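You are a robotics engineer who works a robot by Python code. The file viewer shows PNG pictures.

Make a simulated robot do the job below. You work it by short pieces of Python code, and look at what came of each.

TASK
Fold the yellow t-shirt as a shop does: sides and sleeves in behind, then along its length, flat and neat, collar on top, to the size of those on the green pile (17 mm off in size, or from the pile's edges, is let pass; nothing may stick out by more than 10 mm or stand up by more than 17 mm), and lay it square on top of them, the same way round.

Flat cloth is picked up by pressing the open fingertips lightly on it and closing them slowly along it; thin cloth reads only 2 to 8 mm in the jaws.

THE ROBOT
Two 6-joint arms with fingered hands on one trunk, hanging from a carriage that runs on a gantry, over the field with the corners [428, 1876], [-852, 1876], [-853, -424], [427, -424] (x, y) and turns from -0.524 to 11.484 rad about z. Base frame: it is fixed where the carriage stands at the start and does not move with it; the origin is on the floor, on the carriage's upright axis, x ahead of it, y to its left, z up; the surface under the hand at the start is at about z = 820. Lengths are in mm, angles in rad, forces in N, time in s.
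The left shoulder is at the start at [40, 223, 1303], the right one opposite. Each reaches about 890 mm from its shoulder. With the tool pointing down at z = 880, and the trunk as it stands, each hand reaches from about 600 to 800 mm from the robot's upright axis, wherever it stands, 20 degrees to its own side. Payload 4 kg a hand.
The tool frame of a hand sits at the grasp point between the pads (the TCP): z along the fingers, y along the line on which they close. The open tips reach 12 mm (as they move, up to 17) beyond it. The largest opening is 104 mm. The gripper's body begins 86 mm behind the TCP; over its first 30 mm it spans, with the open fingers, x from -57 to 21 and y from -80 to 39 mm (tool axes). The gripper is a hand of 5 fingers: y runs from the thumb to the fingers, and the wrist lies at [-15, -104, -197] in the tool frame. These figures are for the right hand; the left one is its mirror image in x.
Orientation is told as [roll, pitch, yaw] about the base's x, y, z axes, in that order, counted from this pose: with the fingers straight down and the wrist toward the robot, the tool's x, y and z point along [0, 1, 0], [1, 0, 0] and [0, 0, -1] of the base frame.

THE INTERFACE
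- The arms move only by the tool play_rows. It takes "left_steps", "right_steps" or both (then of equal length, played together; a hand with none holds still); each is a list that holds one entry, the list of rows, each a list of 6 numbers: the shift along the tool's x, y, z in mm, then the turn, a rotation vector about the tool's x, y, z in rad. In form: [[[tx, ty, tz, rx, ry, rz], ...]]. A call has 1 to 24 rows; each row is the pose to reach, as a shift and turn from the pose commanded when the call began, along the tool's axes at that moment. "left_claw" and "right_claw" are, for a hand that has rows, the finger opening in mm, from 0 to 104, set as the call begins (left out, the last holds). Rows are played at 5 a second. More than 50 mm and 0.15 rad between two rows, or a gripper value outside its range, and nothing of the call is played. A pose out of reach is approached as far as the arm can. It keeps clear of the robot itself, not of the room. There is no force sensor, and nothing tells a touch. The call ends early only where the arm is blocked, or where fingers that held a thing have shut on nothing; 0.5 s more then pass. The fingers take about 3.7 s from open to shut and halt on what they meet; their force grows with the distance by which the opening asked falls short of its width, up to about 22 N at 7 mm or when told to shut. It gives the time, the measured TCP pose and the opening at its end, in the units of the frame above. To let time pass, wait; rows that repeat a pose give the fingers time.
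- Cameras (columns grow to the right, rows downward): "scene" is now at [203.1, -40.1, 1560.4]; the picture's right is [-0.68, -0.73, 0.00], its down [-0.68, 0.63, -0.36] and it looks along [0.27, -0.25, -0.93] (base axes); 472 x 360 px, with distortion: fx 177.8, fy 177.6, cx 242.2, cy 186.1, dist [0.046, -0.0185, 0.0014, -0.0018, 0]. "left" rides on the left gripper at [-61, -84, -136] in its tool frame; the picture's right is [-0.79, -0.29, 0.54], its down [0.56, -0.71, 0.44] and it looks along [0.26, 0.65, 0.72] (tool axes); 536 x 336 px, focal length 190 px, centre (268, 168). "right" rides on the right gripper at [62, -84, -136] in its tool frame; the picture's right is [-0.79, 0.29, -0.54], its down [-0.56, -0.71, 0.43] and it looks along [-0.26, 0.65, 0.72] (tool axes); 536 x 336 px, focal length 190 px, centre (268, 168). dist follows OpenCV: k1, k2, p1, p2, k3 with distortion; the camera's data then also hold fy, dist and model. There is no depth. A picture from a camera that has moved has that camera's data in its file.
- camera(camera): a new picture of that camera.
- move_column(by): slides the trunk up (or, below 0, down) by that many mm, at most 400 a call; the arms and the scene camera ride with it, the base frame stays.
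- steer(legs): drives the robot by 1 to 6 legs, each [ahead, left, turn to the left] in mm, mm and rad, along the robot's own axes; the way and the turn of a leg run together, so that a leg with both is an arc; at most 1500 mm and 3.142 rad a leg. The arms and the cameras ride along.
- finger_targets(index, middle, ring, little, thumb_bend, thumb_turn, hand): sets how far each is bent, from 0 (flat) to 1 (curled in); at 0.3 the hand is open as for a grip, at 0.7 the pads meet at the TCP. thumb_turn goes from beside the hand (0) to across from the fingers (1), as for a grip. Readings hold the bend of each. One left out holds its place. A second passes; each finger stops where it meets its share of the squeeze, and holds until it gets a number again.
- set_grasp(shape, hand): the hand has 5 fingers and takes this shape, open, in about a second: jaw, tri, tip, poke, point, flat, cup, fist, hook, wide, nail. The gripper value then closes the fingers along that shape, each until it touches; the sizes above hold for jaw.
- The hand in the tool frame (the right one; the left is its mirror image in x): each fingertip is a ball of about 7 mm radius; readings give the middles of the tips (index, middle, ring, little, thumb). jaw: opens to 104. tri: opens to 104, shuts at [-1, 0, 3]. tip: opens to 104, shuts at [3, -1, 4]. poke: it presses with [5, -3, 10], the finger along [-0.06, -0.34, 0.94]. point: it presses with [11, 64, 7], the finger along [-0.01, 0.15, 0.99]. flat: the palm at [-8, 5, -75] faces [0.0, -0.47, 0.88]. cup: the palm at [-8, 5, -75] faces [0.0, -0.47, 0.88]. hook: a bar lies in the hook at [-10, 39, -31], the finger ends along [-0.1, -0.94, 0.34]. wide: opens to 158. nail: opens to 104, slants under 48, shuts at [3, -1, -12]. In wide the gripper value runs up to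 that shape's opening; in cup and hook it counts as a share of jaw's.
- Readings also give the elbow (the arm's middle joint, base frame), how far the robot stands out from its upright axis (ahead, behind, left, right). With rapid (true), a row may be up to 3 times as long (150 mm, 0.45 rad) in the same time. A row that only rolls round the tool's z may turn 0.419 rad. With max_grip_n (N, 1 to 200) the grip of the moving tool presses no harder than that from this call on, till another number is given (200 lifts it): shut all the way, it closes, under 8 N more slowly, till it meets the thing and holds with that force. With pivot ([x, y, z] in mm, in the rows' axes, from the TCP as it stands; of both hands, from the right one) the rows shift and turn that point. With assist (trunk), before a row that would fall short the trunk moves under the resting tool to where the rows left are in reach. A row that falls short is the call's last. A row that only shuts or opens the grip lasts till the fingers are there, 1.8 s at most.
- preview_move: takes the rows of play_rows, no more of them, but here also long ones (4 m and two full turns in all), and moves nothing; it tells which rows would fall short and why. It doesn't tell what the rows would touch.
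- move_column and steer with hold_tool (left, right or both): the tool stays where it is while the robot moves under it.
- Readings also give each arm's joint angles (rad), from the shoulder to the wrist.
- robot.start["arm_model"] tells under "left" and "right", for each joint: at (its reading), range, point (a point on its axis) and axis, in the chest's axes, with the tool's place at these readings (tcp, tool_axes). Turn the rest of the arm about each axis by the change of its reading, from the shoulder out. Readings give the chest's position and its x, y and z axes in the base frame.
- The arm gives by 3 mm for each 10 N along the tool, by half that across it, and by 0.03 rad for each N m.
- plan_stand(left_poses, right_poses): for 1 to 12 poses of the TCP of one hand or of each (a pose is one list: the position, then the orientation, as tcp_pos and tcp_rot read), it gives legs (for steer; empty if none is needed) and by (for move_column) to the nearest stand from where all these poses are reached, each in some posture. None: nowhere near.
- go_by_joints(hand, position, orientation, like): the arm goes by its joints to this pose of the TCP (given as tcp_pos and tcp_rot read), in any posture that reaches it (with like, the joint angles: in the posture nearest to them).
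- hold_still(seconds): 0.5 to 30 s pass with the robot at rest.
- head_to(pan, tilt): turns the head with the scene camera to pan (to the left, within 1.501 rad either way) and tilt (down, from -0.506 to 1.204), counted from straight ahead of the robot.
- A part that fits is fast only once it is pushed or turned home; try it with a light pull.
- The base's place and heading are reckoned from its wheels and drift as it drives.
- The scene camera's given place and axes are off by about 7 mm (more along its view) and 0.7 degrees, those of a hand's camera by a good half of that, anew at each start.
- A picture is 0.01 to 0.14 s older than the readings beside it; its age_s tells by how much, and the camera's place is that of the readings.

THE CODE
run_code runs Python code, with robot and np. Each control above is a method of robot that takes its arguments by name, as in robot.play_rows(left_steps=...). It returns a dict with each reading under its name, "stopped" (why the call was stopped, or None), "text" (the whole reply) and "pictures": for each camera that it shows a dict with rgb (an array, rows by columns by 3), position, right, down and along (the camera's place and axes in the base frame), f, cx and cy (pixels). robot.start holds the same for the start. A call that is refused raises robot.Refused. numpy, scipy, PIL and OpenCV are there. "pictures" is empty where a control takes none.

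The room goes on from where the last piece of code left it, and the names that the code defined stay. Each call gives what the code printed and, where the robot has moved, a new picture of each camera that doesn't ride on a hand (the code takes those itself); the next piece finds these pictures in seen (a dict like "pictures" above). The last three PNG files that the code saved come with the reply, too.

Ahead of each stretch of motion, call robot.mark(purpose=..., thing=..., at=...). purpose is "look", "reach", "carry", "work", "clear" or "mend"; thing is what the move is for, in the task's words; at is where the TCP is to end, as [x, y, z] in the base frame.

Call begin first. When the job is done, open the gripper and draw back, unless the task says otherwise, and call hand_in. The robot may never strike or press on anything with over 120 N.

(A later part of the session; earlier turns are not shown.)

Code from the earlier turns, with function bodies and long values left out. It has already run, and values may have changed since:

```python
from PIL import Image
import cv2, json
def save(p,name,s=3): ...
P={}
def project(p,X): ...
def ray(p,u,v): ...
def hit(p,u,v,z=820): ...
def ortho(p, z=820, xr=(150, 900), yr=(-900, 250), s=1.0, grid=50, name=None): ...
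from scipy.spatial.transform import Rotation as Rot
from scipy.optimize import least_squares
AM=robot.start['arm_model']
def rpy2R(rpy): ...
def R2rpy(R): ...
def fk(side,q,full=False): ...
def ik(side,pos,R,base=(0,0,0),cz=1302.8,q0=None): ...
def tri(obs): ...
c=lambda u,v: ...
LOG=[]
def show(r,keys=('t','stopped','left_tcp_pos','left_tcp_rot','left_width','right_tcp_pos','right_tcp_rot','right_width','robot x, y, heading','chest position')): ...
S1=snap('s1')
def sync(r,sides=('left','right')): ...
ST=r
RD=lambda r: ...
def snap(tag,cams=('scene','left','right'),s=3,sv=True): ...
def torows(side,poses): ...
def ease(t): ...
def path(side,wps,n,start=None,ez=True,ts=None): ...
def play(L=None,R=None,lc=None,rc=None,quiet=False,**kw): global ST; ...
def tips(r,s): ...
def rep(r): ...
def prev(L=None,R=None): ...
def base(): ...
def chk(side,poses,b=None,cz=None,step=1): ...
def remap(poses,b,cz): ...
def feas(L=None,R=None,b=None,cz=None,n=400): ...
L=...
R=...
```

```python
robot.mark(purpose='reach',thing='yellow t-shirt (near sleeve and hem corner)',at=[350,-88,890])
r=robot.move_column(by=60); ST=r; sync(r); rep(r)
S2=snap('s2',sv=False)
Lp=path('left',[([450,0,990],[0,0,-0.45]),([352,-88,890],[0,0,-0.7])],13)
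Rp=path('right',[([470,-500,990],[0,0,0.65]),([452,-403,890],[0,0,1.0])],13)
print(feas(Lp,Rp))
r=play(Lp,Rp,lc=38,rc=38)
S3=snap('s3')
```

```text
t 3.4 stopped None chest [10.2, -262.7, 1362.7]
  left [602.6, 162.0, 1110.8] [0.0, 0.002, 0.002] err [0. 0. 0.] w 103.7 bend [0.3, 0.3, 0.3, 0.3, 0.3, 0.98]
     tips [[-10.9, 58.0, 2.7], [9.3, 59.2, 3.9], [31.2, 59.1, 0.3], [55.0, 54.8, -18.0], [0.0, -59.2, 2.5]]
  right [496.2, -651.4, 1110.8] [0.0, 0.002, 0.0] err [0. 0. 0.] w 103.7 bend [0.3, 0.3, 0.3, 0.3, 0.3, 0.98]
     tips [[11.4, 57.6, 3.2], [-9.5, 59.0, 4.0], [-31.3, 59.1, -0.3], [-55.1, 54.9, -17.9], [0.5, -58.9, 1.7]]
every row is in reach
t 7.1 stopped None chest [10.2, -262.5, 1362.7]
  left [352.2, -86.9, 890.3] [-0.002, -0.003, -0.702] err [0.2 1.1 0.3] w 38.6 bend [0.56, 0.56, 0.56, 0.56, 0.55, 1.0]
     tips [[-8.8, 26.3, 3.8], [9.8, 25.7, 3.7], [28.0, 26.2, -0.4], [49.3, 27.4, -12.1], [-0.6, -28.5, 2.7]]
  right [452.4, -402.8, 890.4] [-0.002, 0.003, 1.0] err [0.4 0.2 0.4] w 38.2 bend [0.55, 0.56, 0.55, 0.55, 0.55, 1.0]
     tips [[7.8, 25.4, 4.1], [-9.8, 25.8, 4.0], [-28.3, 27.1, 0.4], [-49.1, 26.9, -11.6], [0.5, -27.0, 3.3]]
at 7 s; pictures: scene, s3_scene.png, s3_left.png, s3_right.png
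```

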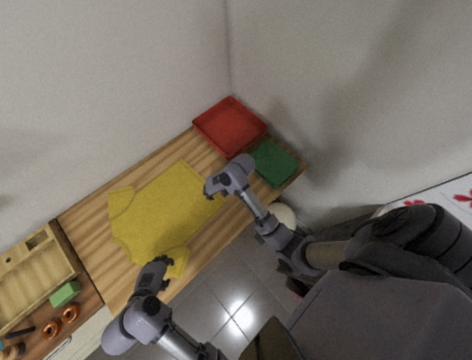

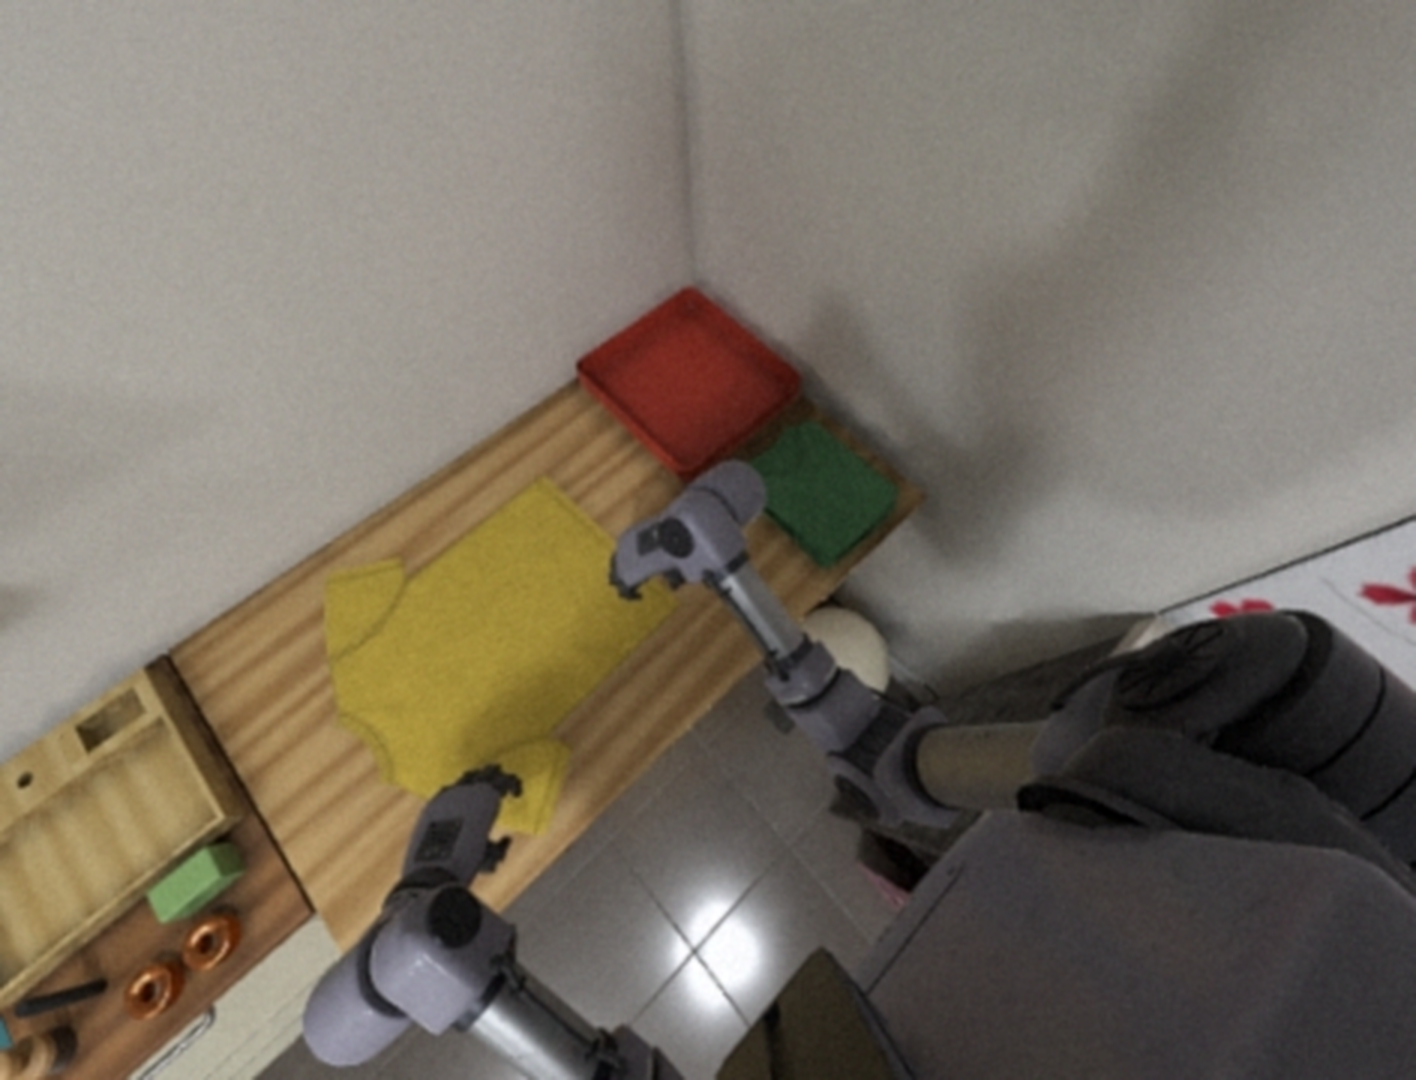

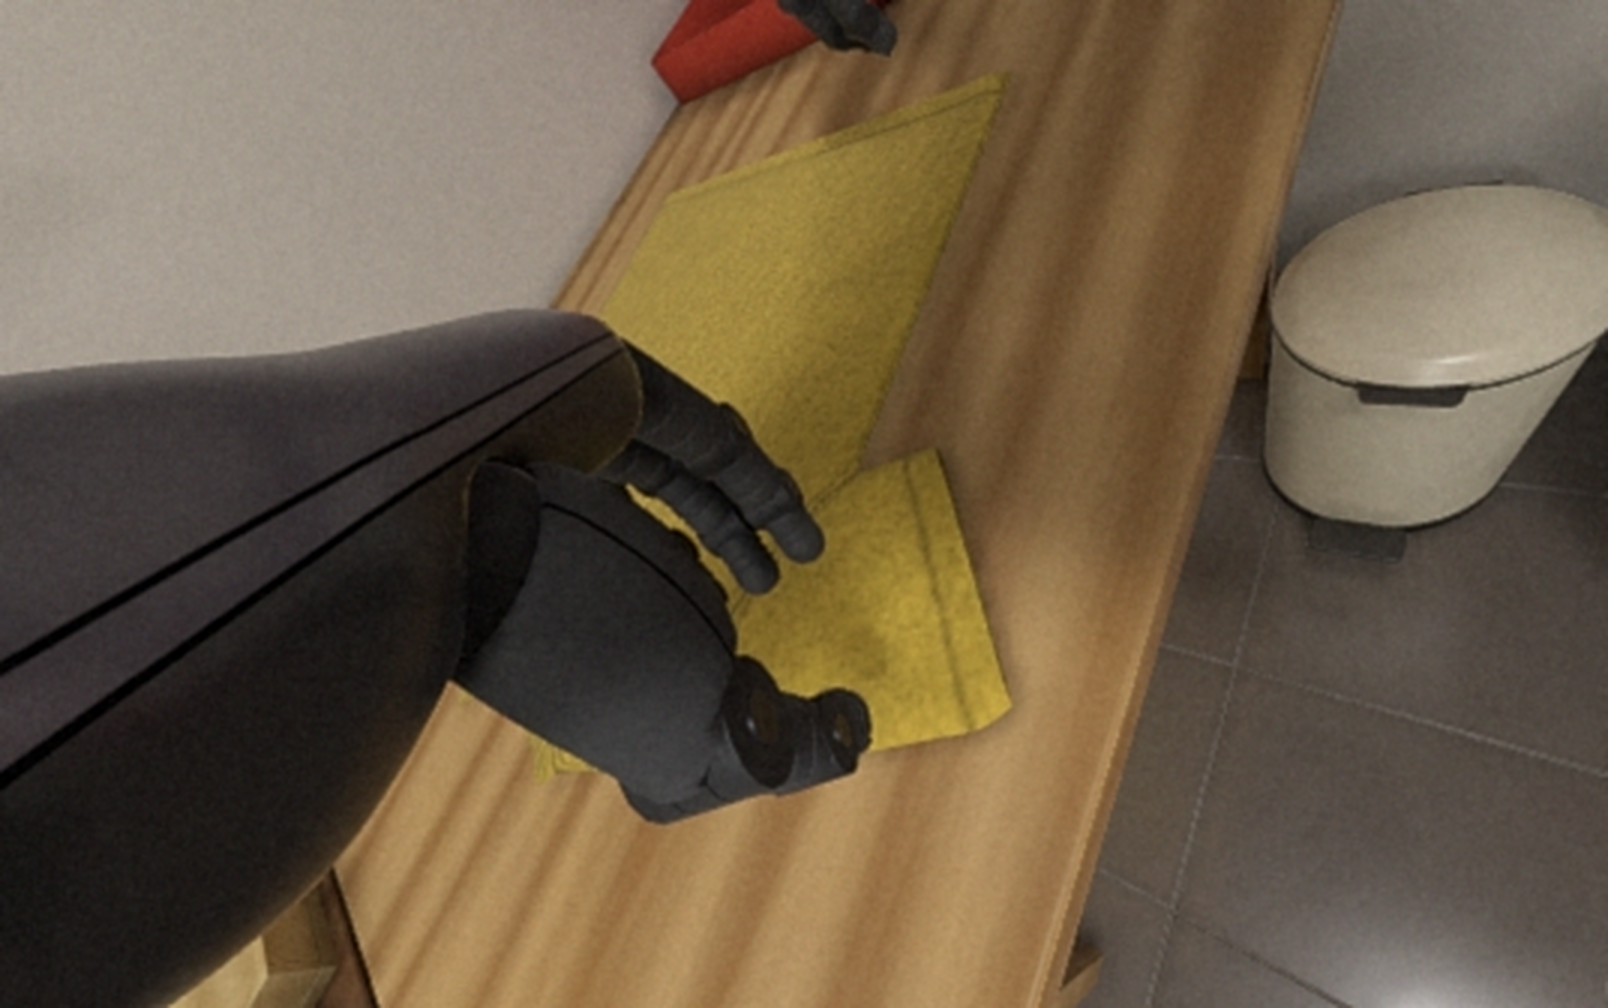

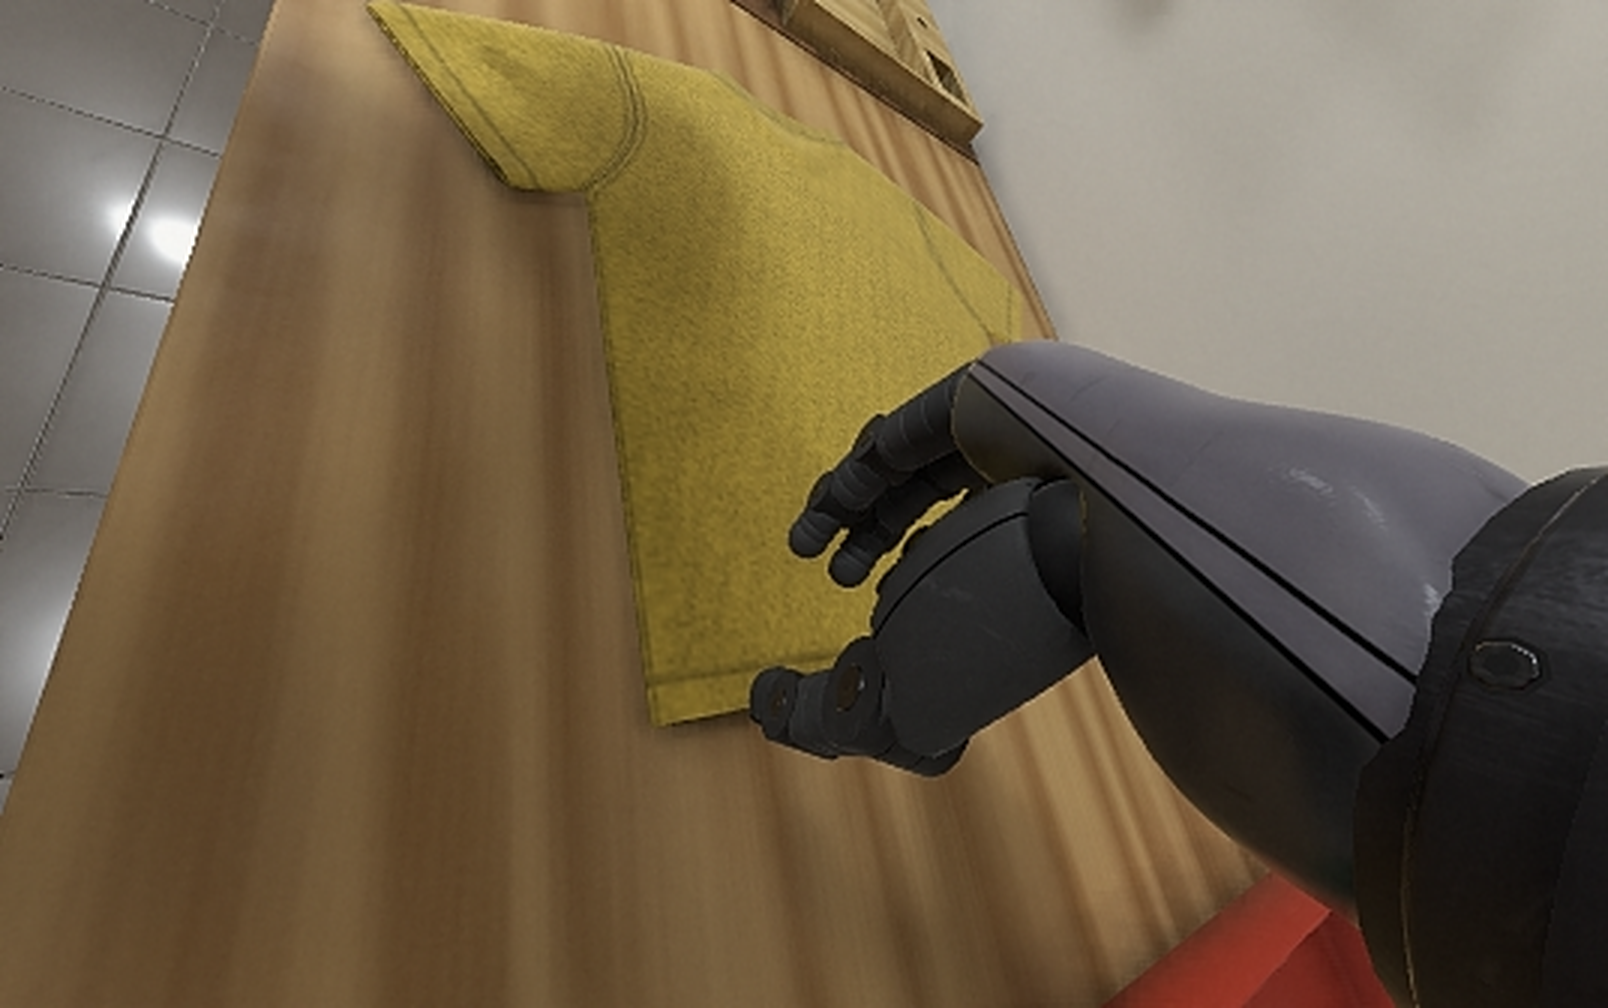

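```python
from scipy import ndimage as ndi
def yel(p,sig=0.7):
    a=np.asarray(p['rgb']).astype(float)
    a=ndi.gaussian_filter(a,(sig,sig,0))
    R,G,B=a[...,0],a[...,1],a[...,2]
    return (1.6*G-0.8*R-1.0*B)/(G+12)
ims=[]
for p in LOG:
    y=yel(p); im=np.clip((y+0.2)*300,0,255).astype(np.uint8)
    im=cv2.resize(im,(400,260)); cv2.putText(im,p['tag']+p['cam'],(5,15),0,0.5,255,1); ims.append(im)
rows=[np.hstack(ims[i:i+3]) for i in range(0,len(ims),3)]
Image.fromarray(np.vstack(rows)).save('a.png')
for p in LOG:
    y=yel(p); 
    out=[]
    for X in ([600,-200,820],[700,-80,820],[700,-350,820],[500,-480,820],[600,100,820],[820,-300,820],[370,-300,820]):
        u,v=project(p,X)
        out.append(round(float(y[int(v),int(u)]),2) if 0<=u<y.shape[1] and 0<=v<y.shape[0] else None)
    print(p['tag'],p['cam'],out)
save(S2['right'],'b.png',2);save(S2['left'],'c.png',2)
```

```text
s0 scene [0.24, 0.24, 0.22, -0.04, -0.05, -0.06, -0.06]
s0 left [None, None, None, None, None, None, None]
s0 right [0.23, 0.24, 0.22, -0.05, None, -0.06, -0.06]
s1 scene [0.25, 0.25, 0.23, -0.07, -0.05, -0.06, -0.06]
s1 left [None, 0.23, None, None, -0.03, -0.08, None]
s1 right [None, None, 0.24, -0.05, None, -0.06, None]
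s2 scene [0.24, 0.25, 0.23, -0.07, -0.06, -0.06, -0.06]
s2 left [None, 0.24, None, None, -0.04, -0.08, None]
s2 right [None, None, 0.25, -0.06, None, -0.06, None]
s3 scene [0.26, 0.26, 0.25, -0.21, -0.04, -0.05, -0.04]
s3 left [-0.2, -0.17, 0.13, -0.09, -0.07, -0.07, -0.07]
s3 right [0.2, 0.17, -0.12, -0.06, -0.03, -0.1, -0.07]
at 7 s; pictures: a.png, b.png, c.png
```

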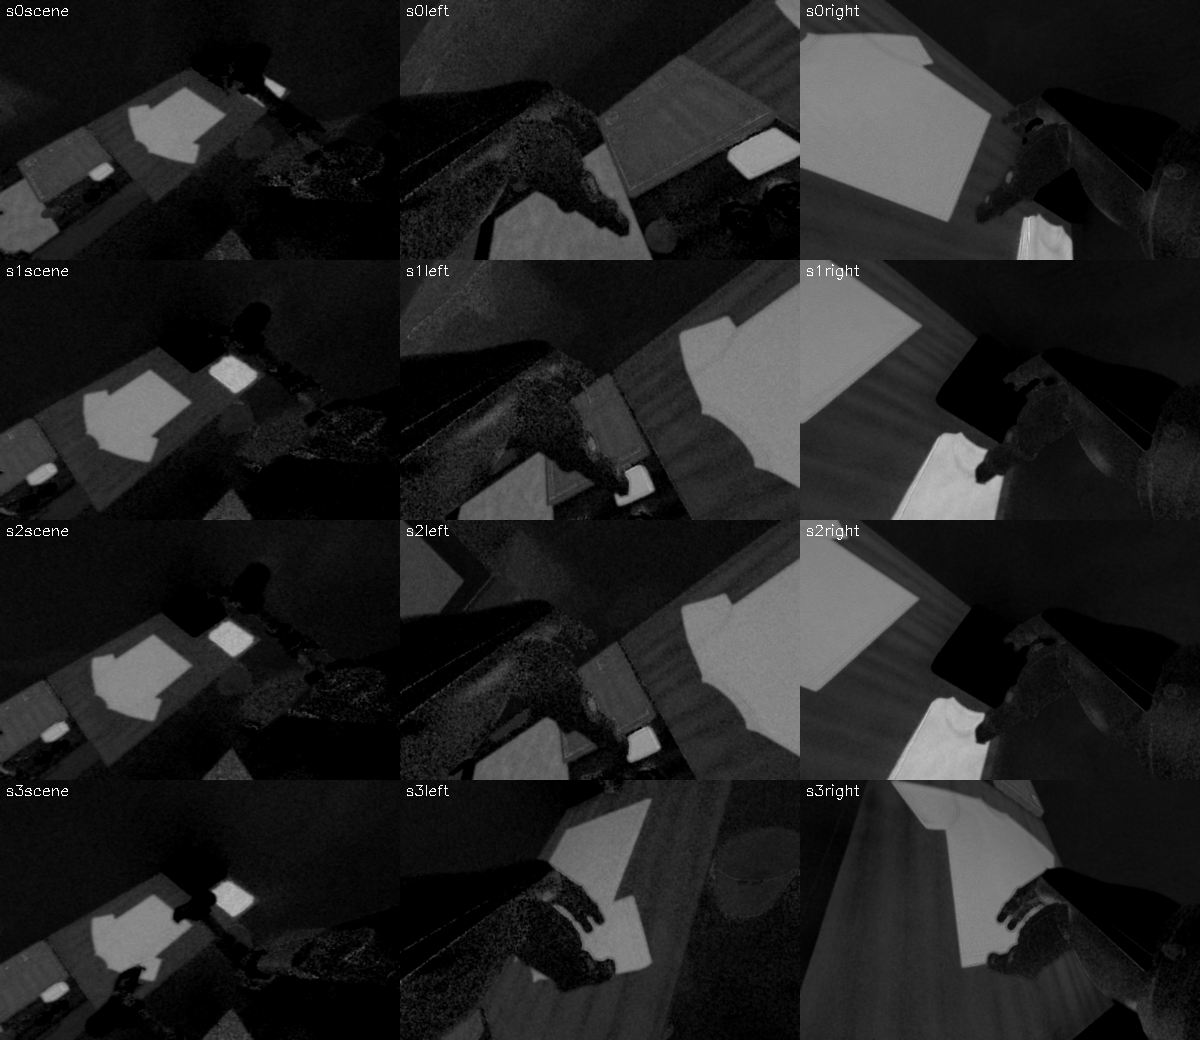

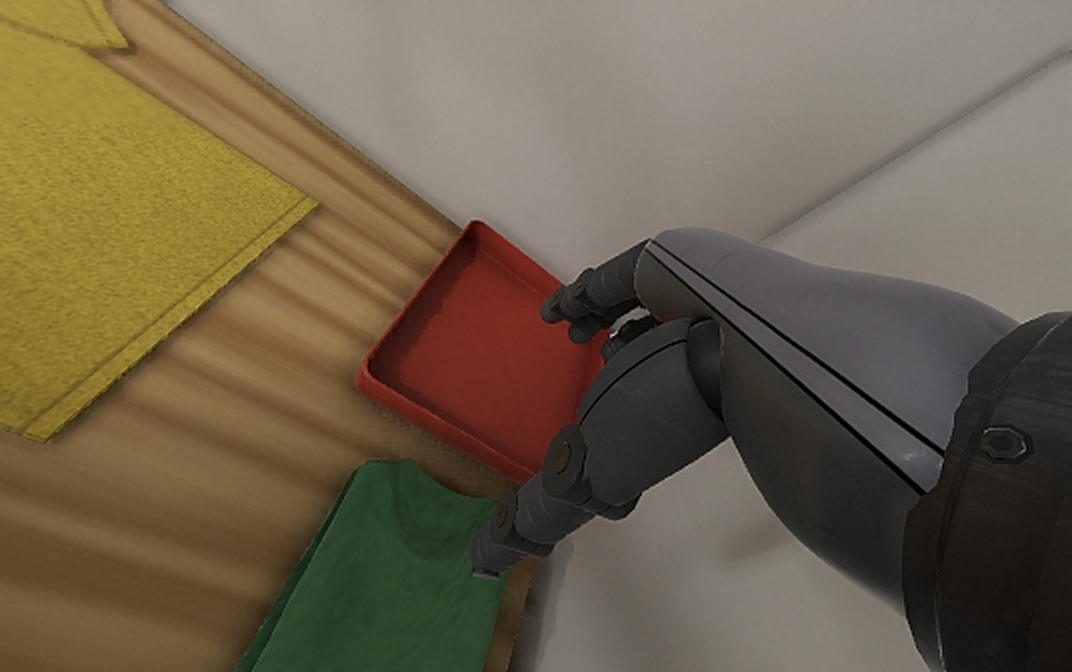

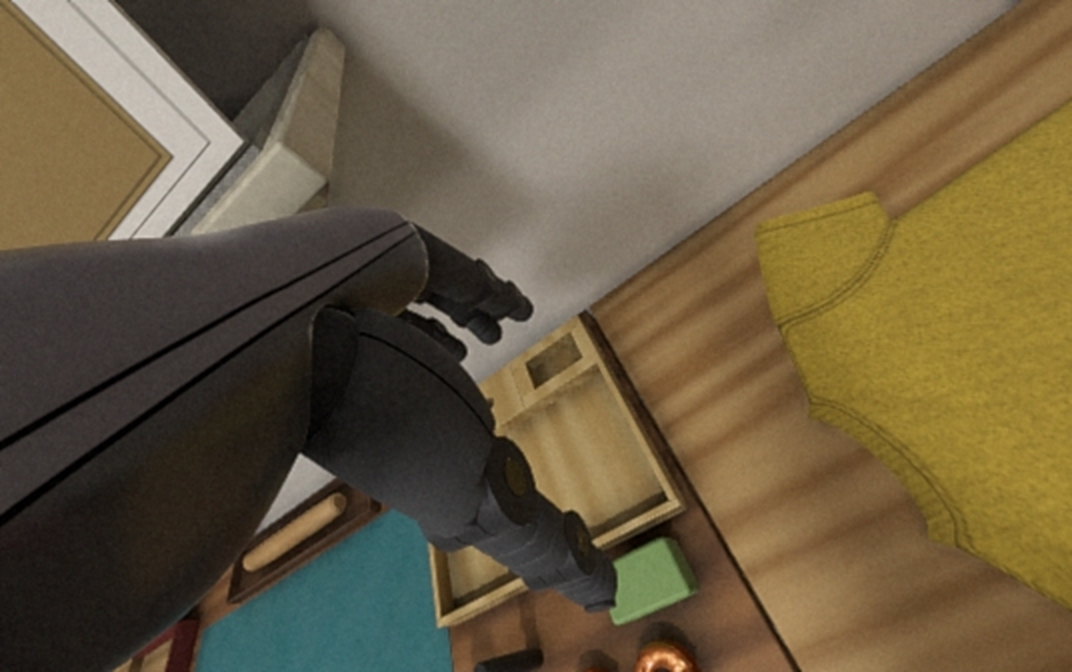

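```python
import contourpy
def contours(y,lev):
    return contourpy.contour_generator(z=y).lines(lev)
def rays(p,uv):
    K=np.array([[p['f'],0,p['cx']],[0,p.get('fy',p['f']),p['cy']],[0,0,1]],float)
    D=np.asarray(p['dist'],float) if 'dist' in p else np.zeros(5)
    xy=cv2.undistortPoints(np.asarray(uv,float).reshape(-1,1,2),K,D)[:,0]
    return np.c_[xy,np.ones(len(xy))]
def camR(p):
    M=np.array([p['right'],p['down'],p['along']],float).T
    return M
def fixcam(p,e,off=(0,0,0)):
    M=camR(p); q=dict(p); q['position']=np.asarray(p['position'])+M@e[:3]+np.asarray(off)
    M2=M@Rot.from_rotvec(e[3:6]).as_matrix(); q['right'],q['down'],q['along']=M2[:,0],M2[:,1],M2[:,2]
    return q
def onplane(p,rr,z):
    d=rr@camR(p).T; o=np.asarray(p['position']); t=(z-o[2])/d[:,2]
    return o+d*t[:,None]
def segd(X,V):
    A=V;B=np.roll(V,-1,0);D=B-A
    t=np.clip(((X[:,None]-A)*D).sum(-1)/(D*D).sum(-1),0,1)
    C=A+t[...,None]*D; dd=np.linalg.norm(X[:,None]-C,axis=-1); i=dd.argmin(1)
    n=np.c_[D[:,1],-D[:,0]]/np.linalg.norm(D,axis=1)[:,None]
    return ((X-A[i])*n[i]).sum(1),dd.min(1),n[i],i
V0=np.array([[433,-422],[420,-155],[408,-155],[385,-165],[323,-80],[440,-3],[510,30],[525,43],[555,32],[580,30],[605,32],[632,44],[645,33],[722,8],[847,-55],[800,-148],[772,-142],[753,-140],[767,-404]],float)
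def edgepts(p):
    y=yel(p,0.6); a=ndi.gaussian_filter(np.asarray(p['rgb']).astype(float),(0.6,0.6,0))
    grey=((a[...,0]-a[...,2])/(a[...,0]+5)<0.3)
    bad=ndi.binary_dilation(grey,iterations=4)
    pts=np.vstack([l for l in contours(y,0.085) if len(l)>20] or [np.zeros((0,2))])
    H,W=y.shape
    k=(pts[:,0]>2)&(pts[:,0]<W-3)&(pts[:,1]>2)&(pts[:,1]<H-3); pts=pts[k]
    pts=pts[~bad[np.round(pts[:,1]).astype(int),np.round(pts[:,0]).astype(int)]]
    return pts
OBS=[]
for p in LOG:
    pts=edgepts(p)
    if len(pts)==0: continue
    rr=rays(p,pts); X=onplane(p,rr,822); d,dd,n,i=segd(X[:,:2],V0); k=dd<35
    if k.sum()>10: OBS.append((p,pts[k][::2],rr[k][::2])); print(p['tag'],p['cam'],k.sum())
CI={'scene':0,'left':1,'right':2}
# fingertip ball middles as seen (3x picture px)
FT=[(S3['right'],0,c(808,539)),(S3['right'],1,c(849,567)),(S3['left'],0,c(801,541)),(S3['left'],1,c(757,574)),(S1['right'],0,c(826,469)),(S1['right'],1,c(868,499)),(S1['left'],0,c(782,464)),(S1['left'],1,c(734,497))]
def unpack(x): return x[:18].reshape(3,6),x[18],x[19:22],x[22:25],x[25:].reshape(-1,2)
def res(x,sep=False):
    E,z,off,bias,V=unpack(x); out=[]
    for p,pts,rr in OBS:
        q=fixcam(p,E[CI[p['cam']]],off*[1,1,0] if p['tag']=='s0' else (0,0,0))
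        X=onplane(q,rr,z); d,dd,n,i=segd(X[:,:2],V)
        X2=X.copy(); X2[:,:2]+=n; t=np.c_[-n[:,1],n[:,0]]; X3=X.copy(); X3[:,:2]+=t
        a=project(q,X2)-project(q,X); b=project(q,X3)-project(q,X)
        sc=np.abs(a[:,0]*b[:,1]-a[:,1]*b[:,0])/np.linalg.norm(b,axis=1)
        out.append((d*sc-bias[CI[p['cam']]])/0.3/2.5)
    if sep: return out
    for p,i,uv in FT:
        q=fixcam(p,E[CI[p['cam']]]); out.append((project(q,tips(p['rd'],p['cam'])[i])-uv)/1.0)
    out.append((E/np.array([[5,5,7,.008,.008,.008],[3,3,3,.005,.005,.005],[3,3,3,.005,.005,.005]])).ravel())
    out.append(off/2); out.append(bias/0.3); out.append((V-V0).ravel()/15)
    return np.concatenate(out)
x0=np.r_[np.zeros(18),822,np.zeros(6),V0.ravel()]
sol=least_squares(res,x0,loss='soft_l1',x_scale='jac',max_nfev=40)
E,zt,off,bias,V=unpack(sol.x)
np.set_printoptions(suppress=True,linewidth=160)
print(np.round(E,4),zt,off,bias);print(np.round(V,1).tolist())
for (p,_,_),o in zip(OBS,res(sol.x,True)): print(p['tag'],p['cam'],round(np.std(o)*0.75,2),round(np.mean(o)*0.75,2))
for p,i,uv in FT: print(p['cam'],np.round(project(fixcam(p,E[CI[p['cam']]]),tips(p['rd'],p['cam'])[i])-uv,1))
```

```text
Traceback (most recent call last):
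  File "code14", line 2, in <module>
    import contourpy
ModuleNotFoundError: No module named 'contourpy'
at 7 s; pictures: none, as the robot has not moved
```

```python
def crossings(y,lev):
    a=y-lev
    r,cc=np.nonzero(a[:,:-1]*a[:,1:]<0); t=a[r,cc]/(a[r,cc]-a[r,cc+1]); p1=np.c_[cc+t,r]
    r,cc=np.nonzero(a[:-1]*a[1:]<0); t=a[r,cc]/(a[r,cc]-a[r+1,cc]); p2=np.c_[cc,r+t]
    return np.vstack([p1,p2])
def rays(p,uv):
    K=np.array([[p['f'],0,p['cx']],[0,p.get('fy',p['f']),p['cy']],[0,0,1]],float)
    D=np.asarray(p['dist'],float) if 'dist' in p else np.zeros(5)
    xy=cv2.undistortPoints(np.asarray(uv,float).reshape(-1,1,2),K,D)[:,0]
    return np.c_[xy,np.ones(len(xy))]
def camR(p): return np.array([p['right'],p['down'],p['along']],float).T
def fixcam(p,e,off=(0,0,0)):
    M=camR(p); q=dict(p); q['position']=np.asarray(p['position'])+M@e[:3]+np.asarray(off)
    M2=M@Rot.from_rotvec(e[3:6]).as_matrix(); q['right'],q['down'],q['along']=M2[:,0],M2[:,1],M2[:,2]
    return q
def onplane(p,rr,z):
    d=rr@camR(p).T; o=np.asarray(p['position']); t=(z-o[2])/d[:,2]
    return o+d*t[:,None]
def segd(X,V):
    A=V;B=np.roll(V,-1,0);D=B-A
    t=np.clip(((X[:,None]-A)*D).sum(-1)/(D*D).sum(-1),0,1)
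    C=A+t[...,None]*D; dd=np.linalg.norm(X[:,None]-C,axis=-1); i=dd.argmin(1)
    n=np.c_[D[:,1],-D[:,0]]/np.linalg.norm(D,axis=1)[:,None]
    return ((X-A[i])*n[i]).sum(1),dd.min(1),n[i],i
V0=np.array([[433,-422],[420,-155],[408,-155],[385,-165],[323,-80],[440,-3],[510,30],[525,43],[555,32],[580,30],[605,32],[632,44],[645,33],[722,8],[847,-55],[800,-148],[772,-142],[753,-140],[767,-404]],float)
def edgepts(p):
    y=yel(p,0.6); a=ndi.gaussian_filter(np.asarray(p['rgb']).astype(float),(0.6,0.6,0))
    grey=((a[...,0]-a[...,2])/(a[...,0]+5)<0.3)
    bad=ndi.binary_dilation(grey,iterations=4)
    m=ndi.binary_opening(y>0.085,iterations=2); m=ndi.binary_fill_holes(m); band=ndi.binary_dilation(m,iterations=3)&~ndi.binary_erosion(m,iterations=2)
    pts=crossings(y,0.085)
    H,W=y.shape
    k=(pts[:,0]>3)&(pts[:,0]<W-4)&(pts[:,1]>3)&(pts[:,1]<H-4); pts=pts[k]
    ii=(np.round(pts[:,1]).astype(int),np.round(pts[:,0]).astype(int))
    return pts[~bad[ii]&band[ii]]
OBS=[]
for p in LOG:
    pts=edgepts(p)
    if len(pts)==0: continue
    rr=rays(p,pts); X=onplane(p,rr,822); d,dd,n,i=segd(X[:,:2],V0); k=dd<35
    if k.sum()>10: OBS.append((p,pts[k][::2],rr[k][::2])); print(p['tag'],p['cam'],k.sum())
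CI={'scene':0,'left':1,'right':2}
FT=[(S3['right'],0,c(808,539)),(S3['right'],1,c(849,567)),(S3['left'],0,c(801,541)),(S3['left'],1,c(757,574)),(S1['right'],0,c(826,469)),(S1['right'],1,c(868,499)),(S1['left'],0,c(782,464)),(S1['left'],1,c(734,497))]
def unpack(x): return x[:18].reshape(3,6),x[18],x[19:22],x[22:25],x[25:].reshape(-1,2)
def res(x,sep=False):
    E,z,off,bias,V=unpack(x); out=[]
    for p,pts,rr in OBS:
        q=fixcam(p,E[CI[p['cam']]],off*[1,1,0] if p['tag']=='s0' else (0,0,0))
        X=onplane(q,rr,z); d,dd,n,i=segd(X[:,:2],V)
        X2=X.copy(); X2[:,:2]+=n; t=np.c_[-n[:,1],n[:,0]]; X3=X.copy(); X3[:,:2]+=t
        pX=project(q,X); a=project(q,X2)-pX; b=project(q,X3)-pX
        sc=np.abs(a[:,0]*b[:,1]-a[:,1]*b[:,0])/np.linalg.norm(b,axis=1)
        out.append((d*sc-bias[CI[p['cam']]])/0.3/2.5)
    if sep: return out
    for p,i,uv in FT:
        q=fixcam(p,E[CI[p['cam']]]); out.append((project(q,tips(p['rd'],p['cam'])[i])-uv)/1.0)
    out.append((E/np.array([[5,5,7,.008,.008,.008],[3,3,3,.005,.005,.005],[3,3,3,.005,.005,.005]])).ravel())
    out.append(off/2); out.append(bias/0.3); out.append((V-V0).ravel()/15)
    return np.concatenate(out)
x0=np.r_[np.zeros(18),822,np.zeros(6),V0.ravel()]
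sol=least_squares(res,x0,loss='soft_l1',x_scale='jac',max_nfev=30)
E,zt,off,bias,V=unpack(sol.x)
np.set_printoptions(suppress=True,linewidth=160)
print(np.round(E,4),zt,off,bias);print(np.round(V,1).tolist())
for (p,_,_),o in zip(OBS,res(sol.x,True)): print(p['tag'],p['cam'],round(np.std(o)*0.75,2),round(np.mean(o)*0.75,2))
for p,i,uv in FT: print(p['cam'],np.round(project(fixcam(p,E[CI[p['cam']]]),tips(p['rd'],p['cam'])[i])-uv,1))
```

```text
s0 scene 464
s0 left 59
s0 right 861
s1 scene 542
s1 left 607
s1 right 485
s2 scene 502
s2 left 592
s2 right 529
s3 scene 422
s3 left 656
s3 right 668
[[10.3859  3.7491  6.1408  0.007   0.0052  0.0046]
 [ 0.1942  2.9188 13.4102 -0.0018  0.0074  0.0048]
 [-2.6185  1.2587 -4.3057 -0.0083  0.0059 -0.0034]] 821.3779142078486 [ 0.03018047  1.13894294 -0.        ] [0.00973342 0.51217005 0.17235475]
[[427.2, -426.0], [411.9, -161.4], [414.6, -160.4], [376.7, -179.2], [312.1, -86.6], [400.4, -26.8], [505.5, 23.5], [514.1, 34.0], [537.7, 23.1], [561.0, 20.5], [596.7, 25.2], [625.0, 39.5], [632.2, 31.3], [746.6, -7.8], [841.3, -58.3], [789.2, -158.0], [756.1, -145.6], [747.2, -143.8], [761.4, -407.1]]
s0 scene 0.25 0.03
s0 left 0.39 -0.72
s0 right 0.25 -0.04
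s1 scene 0.25 0.04
s1 left 0.39 0.08
s1 right 0.19 -0.02
s2 scene 0.25 0.01
s2 left 0.3 -0.05
s2 right 0.36 0.08
s3 scene 0.25 -0.06
s3 left 0.97 0.14
s3 right 0.27 0.05
right [-1.5 -0.6]
right [-1.5 -0.8]
left [ 2.5 -2.5]
left [ 1.3 -2. ]
right [-1.4 -1.1]
right [-1.1 -0.9]
left [ 0.3 -1.6]
left [ 1.5 -1.4]
at 7 s; pictures: none, as the robot has not moved
```

```python
def cal(p): return fixcam(p,E[CI[p['cam']]])
def overlay(p,polys,name,s=3,crop=None,pts=()):
    im=np.array(Image.fromarray(np.asarray(p['rgb']).astype(np.uint8)).resize((p['rgb'].shape[1]*s,p['rgb'].shape[0]*s),Image.LANCZOS))
    for Pl in polys:
        Pl=np.asarray(Pl,float); D=np.vstack([np.linspace(Pl[i],Pl[(i+1)%len(Pl)],12) for i in range(len(Pl))])
        uv=(project(p,D)+.5)*s-.5
        cv2.polylines(im,[np.round(np.clip(uv,-5000,5000)).astype(np.int32)],True,(255,0,0),1)
    for X in pts:
        uv=(project(p,X)+.5)*s-.5; cv2.circle(im,tuple(int(v) for v in uv),3,(0,255,255),-1)
    if crop: im=im[crop[1]:crop[3],crop[0]:crop[2]]
    Image.fromarray(im).save(name)
V3=np.c_[V,np.full(len(V),zt)]
overlay(cal(S3['left']),[V3],'a.png',pts=tips(ST,'left'));overlay(cal(S3['right']),[V3],'b.png',pts=tips(ST,'right'));overlay(cal(S1['left']),[V3],'c.png')
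```

```text
at 7 s; pictures: a.png, b.png, c.png
```

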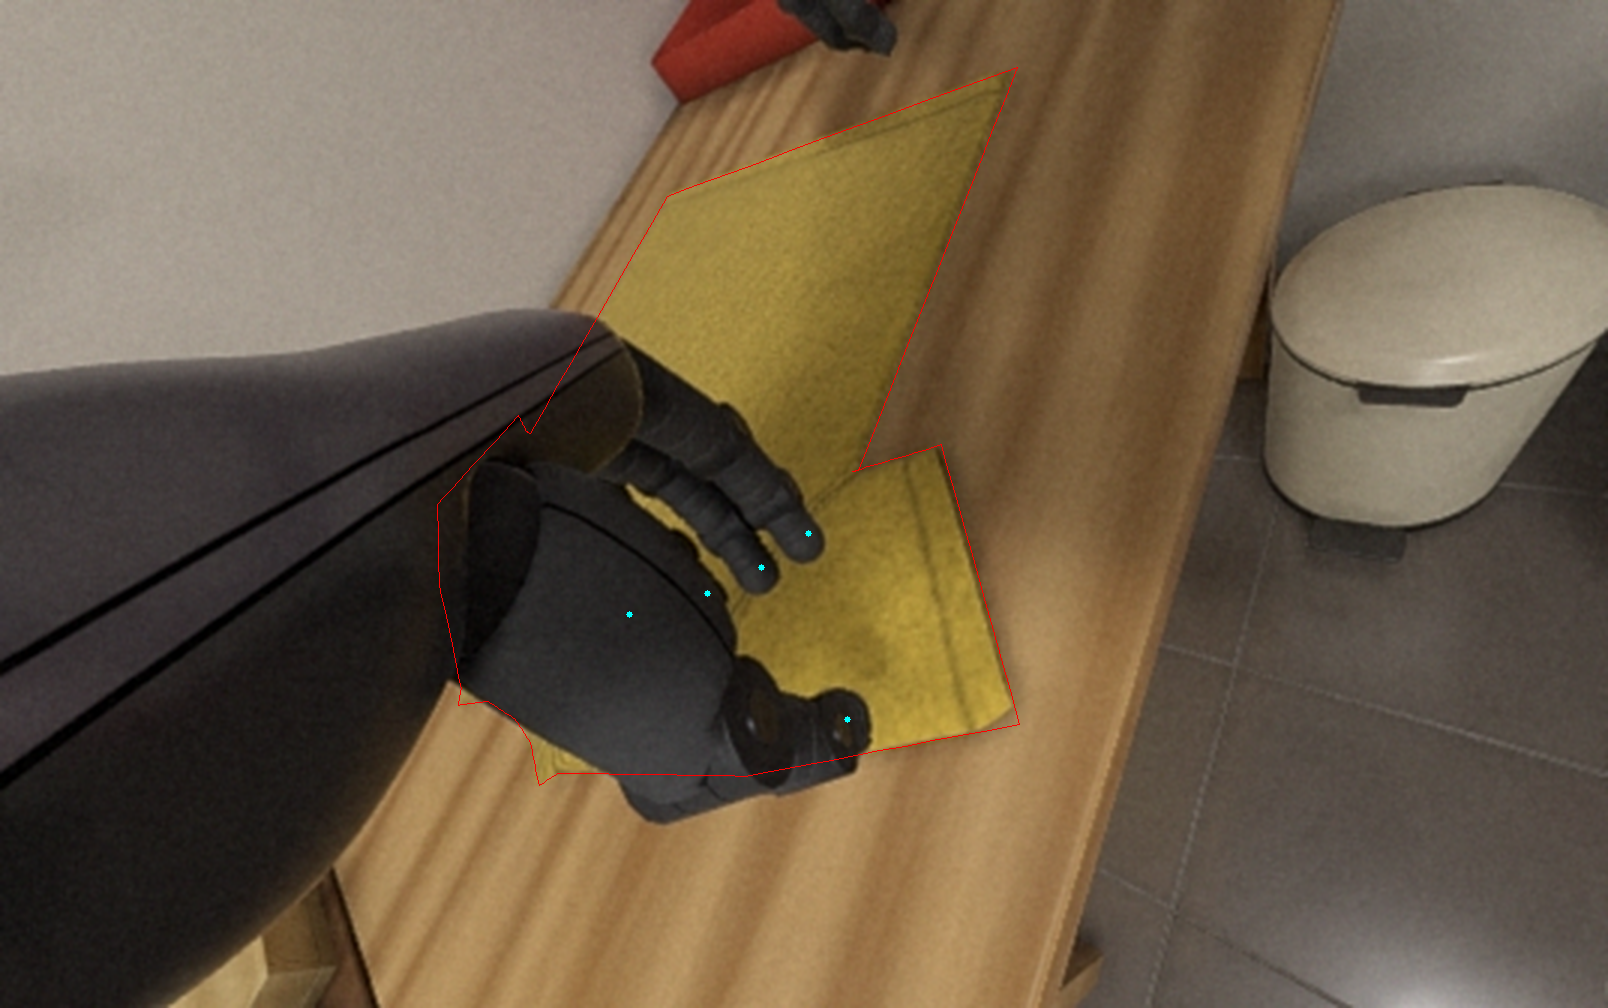

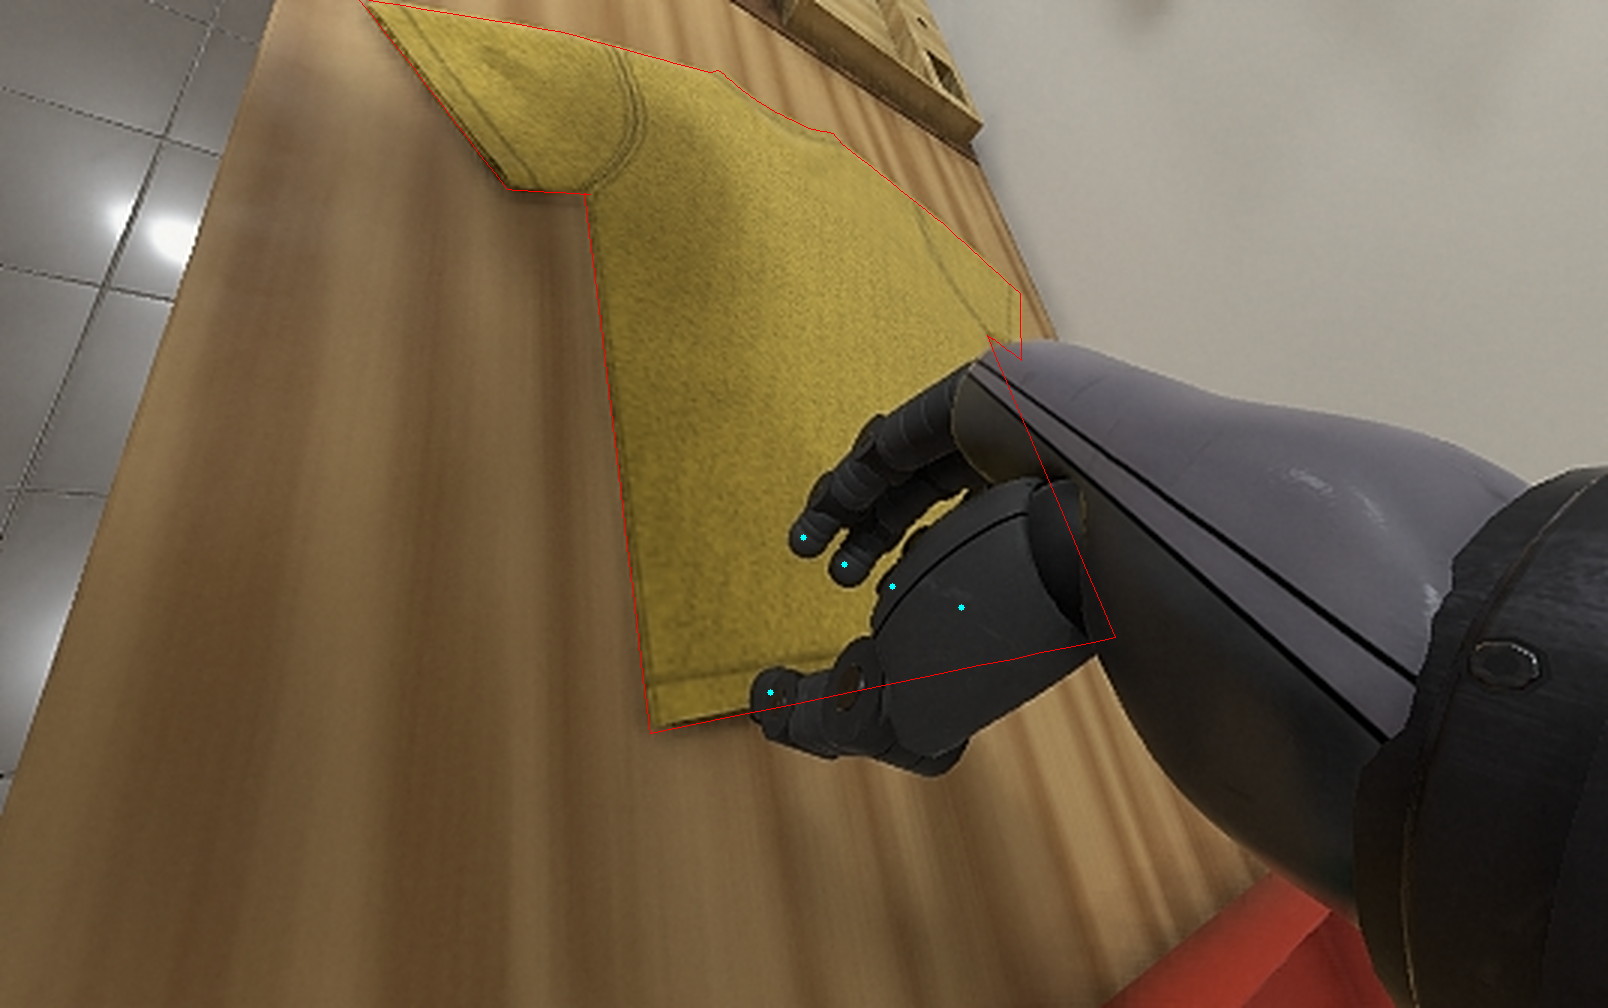

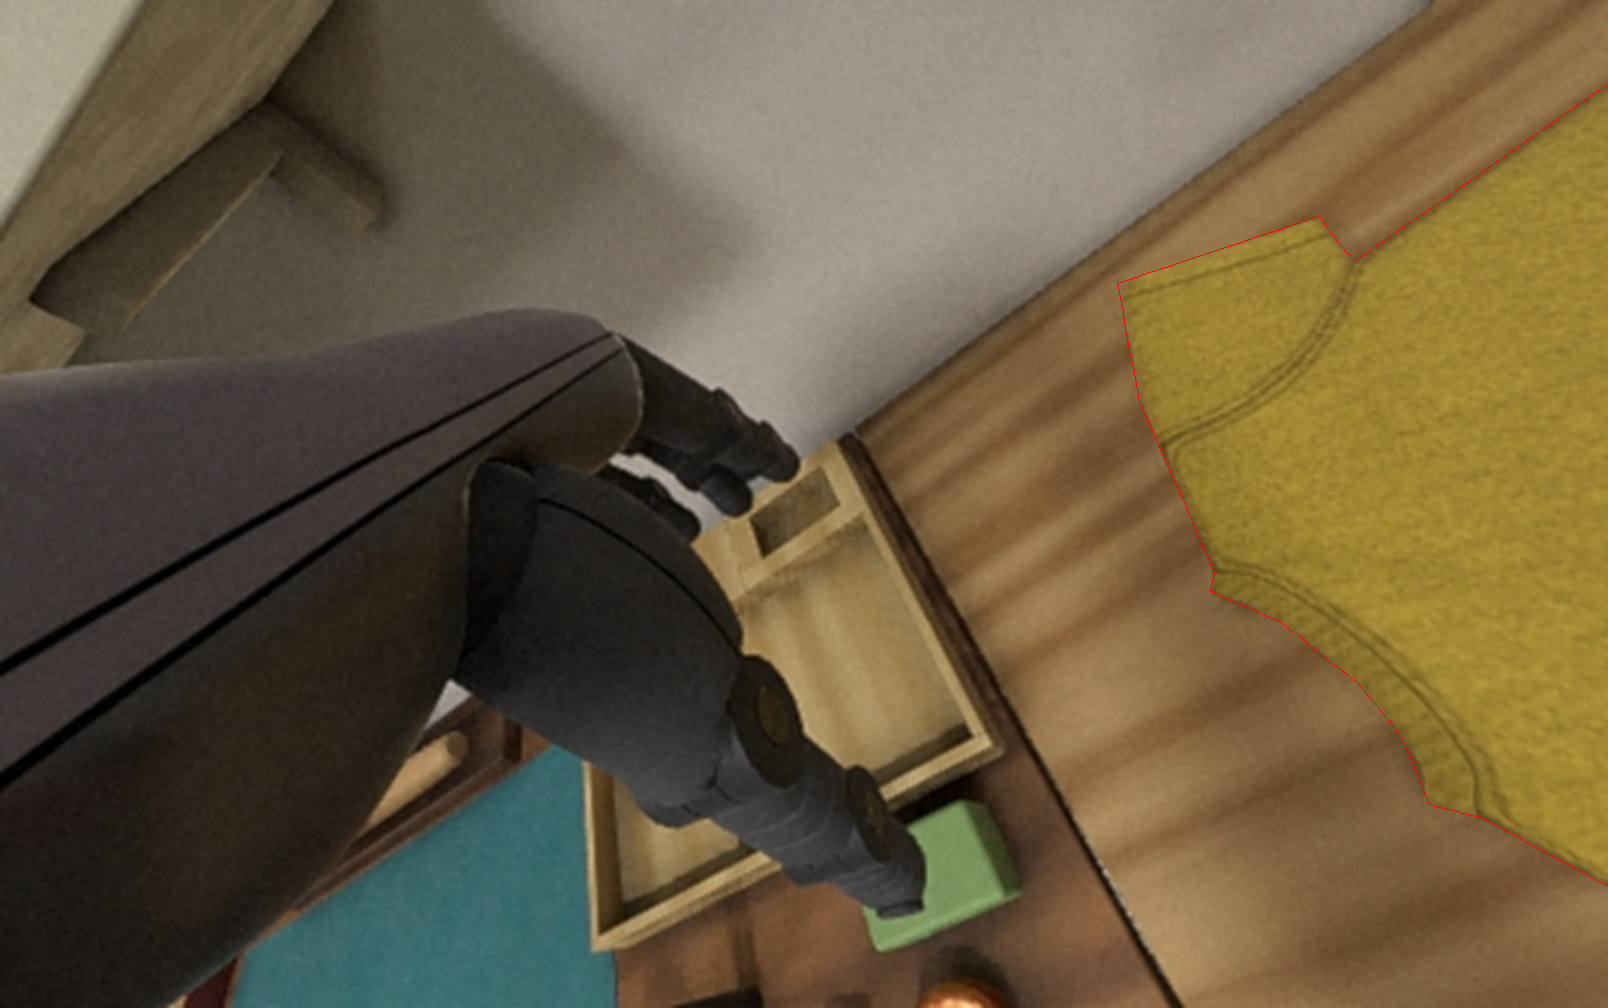

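```python
c2=lambda u,v:((u+.5)/2-.5,(v+.5)/2-.5)
r0=fixcam(P['right'],E[2],off*[1,1,0]); r1=cal(S1['right']); r2=cal(S2['right'])
print('pile collar L',tri([(r0,*c(962,831)),(r1,*c(645,667)),(r2,*c2(409,457))]))
print('pile shoulder L',tri([(r0,*c(927,840)),(r1,*c(578,673)),(r2,*c2(366,461))]))
kw=dict(z=851,xr=(280,620),yr=(-880,-540),s=2.5,grid=20)
ortho(r0,name='a.png',**kw);ortho(r2,name='b.png',**kw)
acc=[ortho(cal(p),**dict(kw,grid=0)).astype(float) for p in (S1['scene'],S2['scene'],S3['scene'])]
def gridsave(im,xr,yr,s,grid,name):
    im=np.ascontiguousarray(np.clip(im,0,255).astype(np.uint8)); ov=im.copy()
    for x in range(int(np.ceil(xr[0]/grid))*grid,int(xr[1]),grid):
        r=int(round((xr[1]-x)*s)); cv2.line(ov,(0,r),(im.shape[1],r),(255,255,255),1)
    for y in range(int(np.ceil(yr[0]/grid))*grid,int(yr[1]),grid):
        cc=int(round((yr[1]-y)*s)); cv2.line(ov,(cc,0),(cc,im.shape[0]),(255,255,255),1)
    im=cv2.addWeighted(ov,0.2,im,0.8,0)
    for x in range(int(np.ceil(xr[0]/grid))*grid,int(xr[1]),grid):
        r=int(round((xr[1]-x)*s)); cv2.putText(im,str(x),(2,r-2),0,0.4,(0,255,255),1)
    for y in range(int(np.ceil(yr[0]/grid))*grid,int(yr[1]),grid):
        cc=int(round((yr[1]-y)*s)); cv2.putText(im,str(y),(cc+1,12),0,0.4,(0,255,255),1)
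    Image.fromarray(im).save(name)
def avgpic(cn,n=6):
    ps=[robot.camera(camera=cn)['pictures'][cn] for _ in range(n)]
    p=dict(ps[0]); p['rgb']=np.mean([np.asarray(q['rgb'],float) for q in ps],0).round().astype(np.uint8); p['cam']=cn; p['rd']=RD(ST); return p
gridsave((acc[0]+acc[1])/2*1.8,kw['xr'],kw['yr'],2.5,20,'c.png')
```

```text
pile collar L (array([ 530.23782643, -656.64217453,  851.66648649]), [array([ 0.1, -0.4]), array([-0.1,  0. ]), array([-0.2,  0.4])])
pile shoulder L (array([ 509.64861117, -623.59470009,  853.2218292 ]), [array([-0.2,  0.8]), array([-0.3, -0.8]), array([ 0.7, -0.1])])
at 7 s; pictures: a.png, b.png, c.png
```

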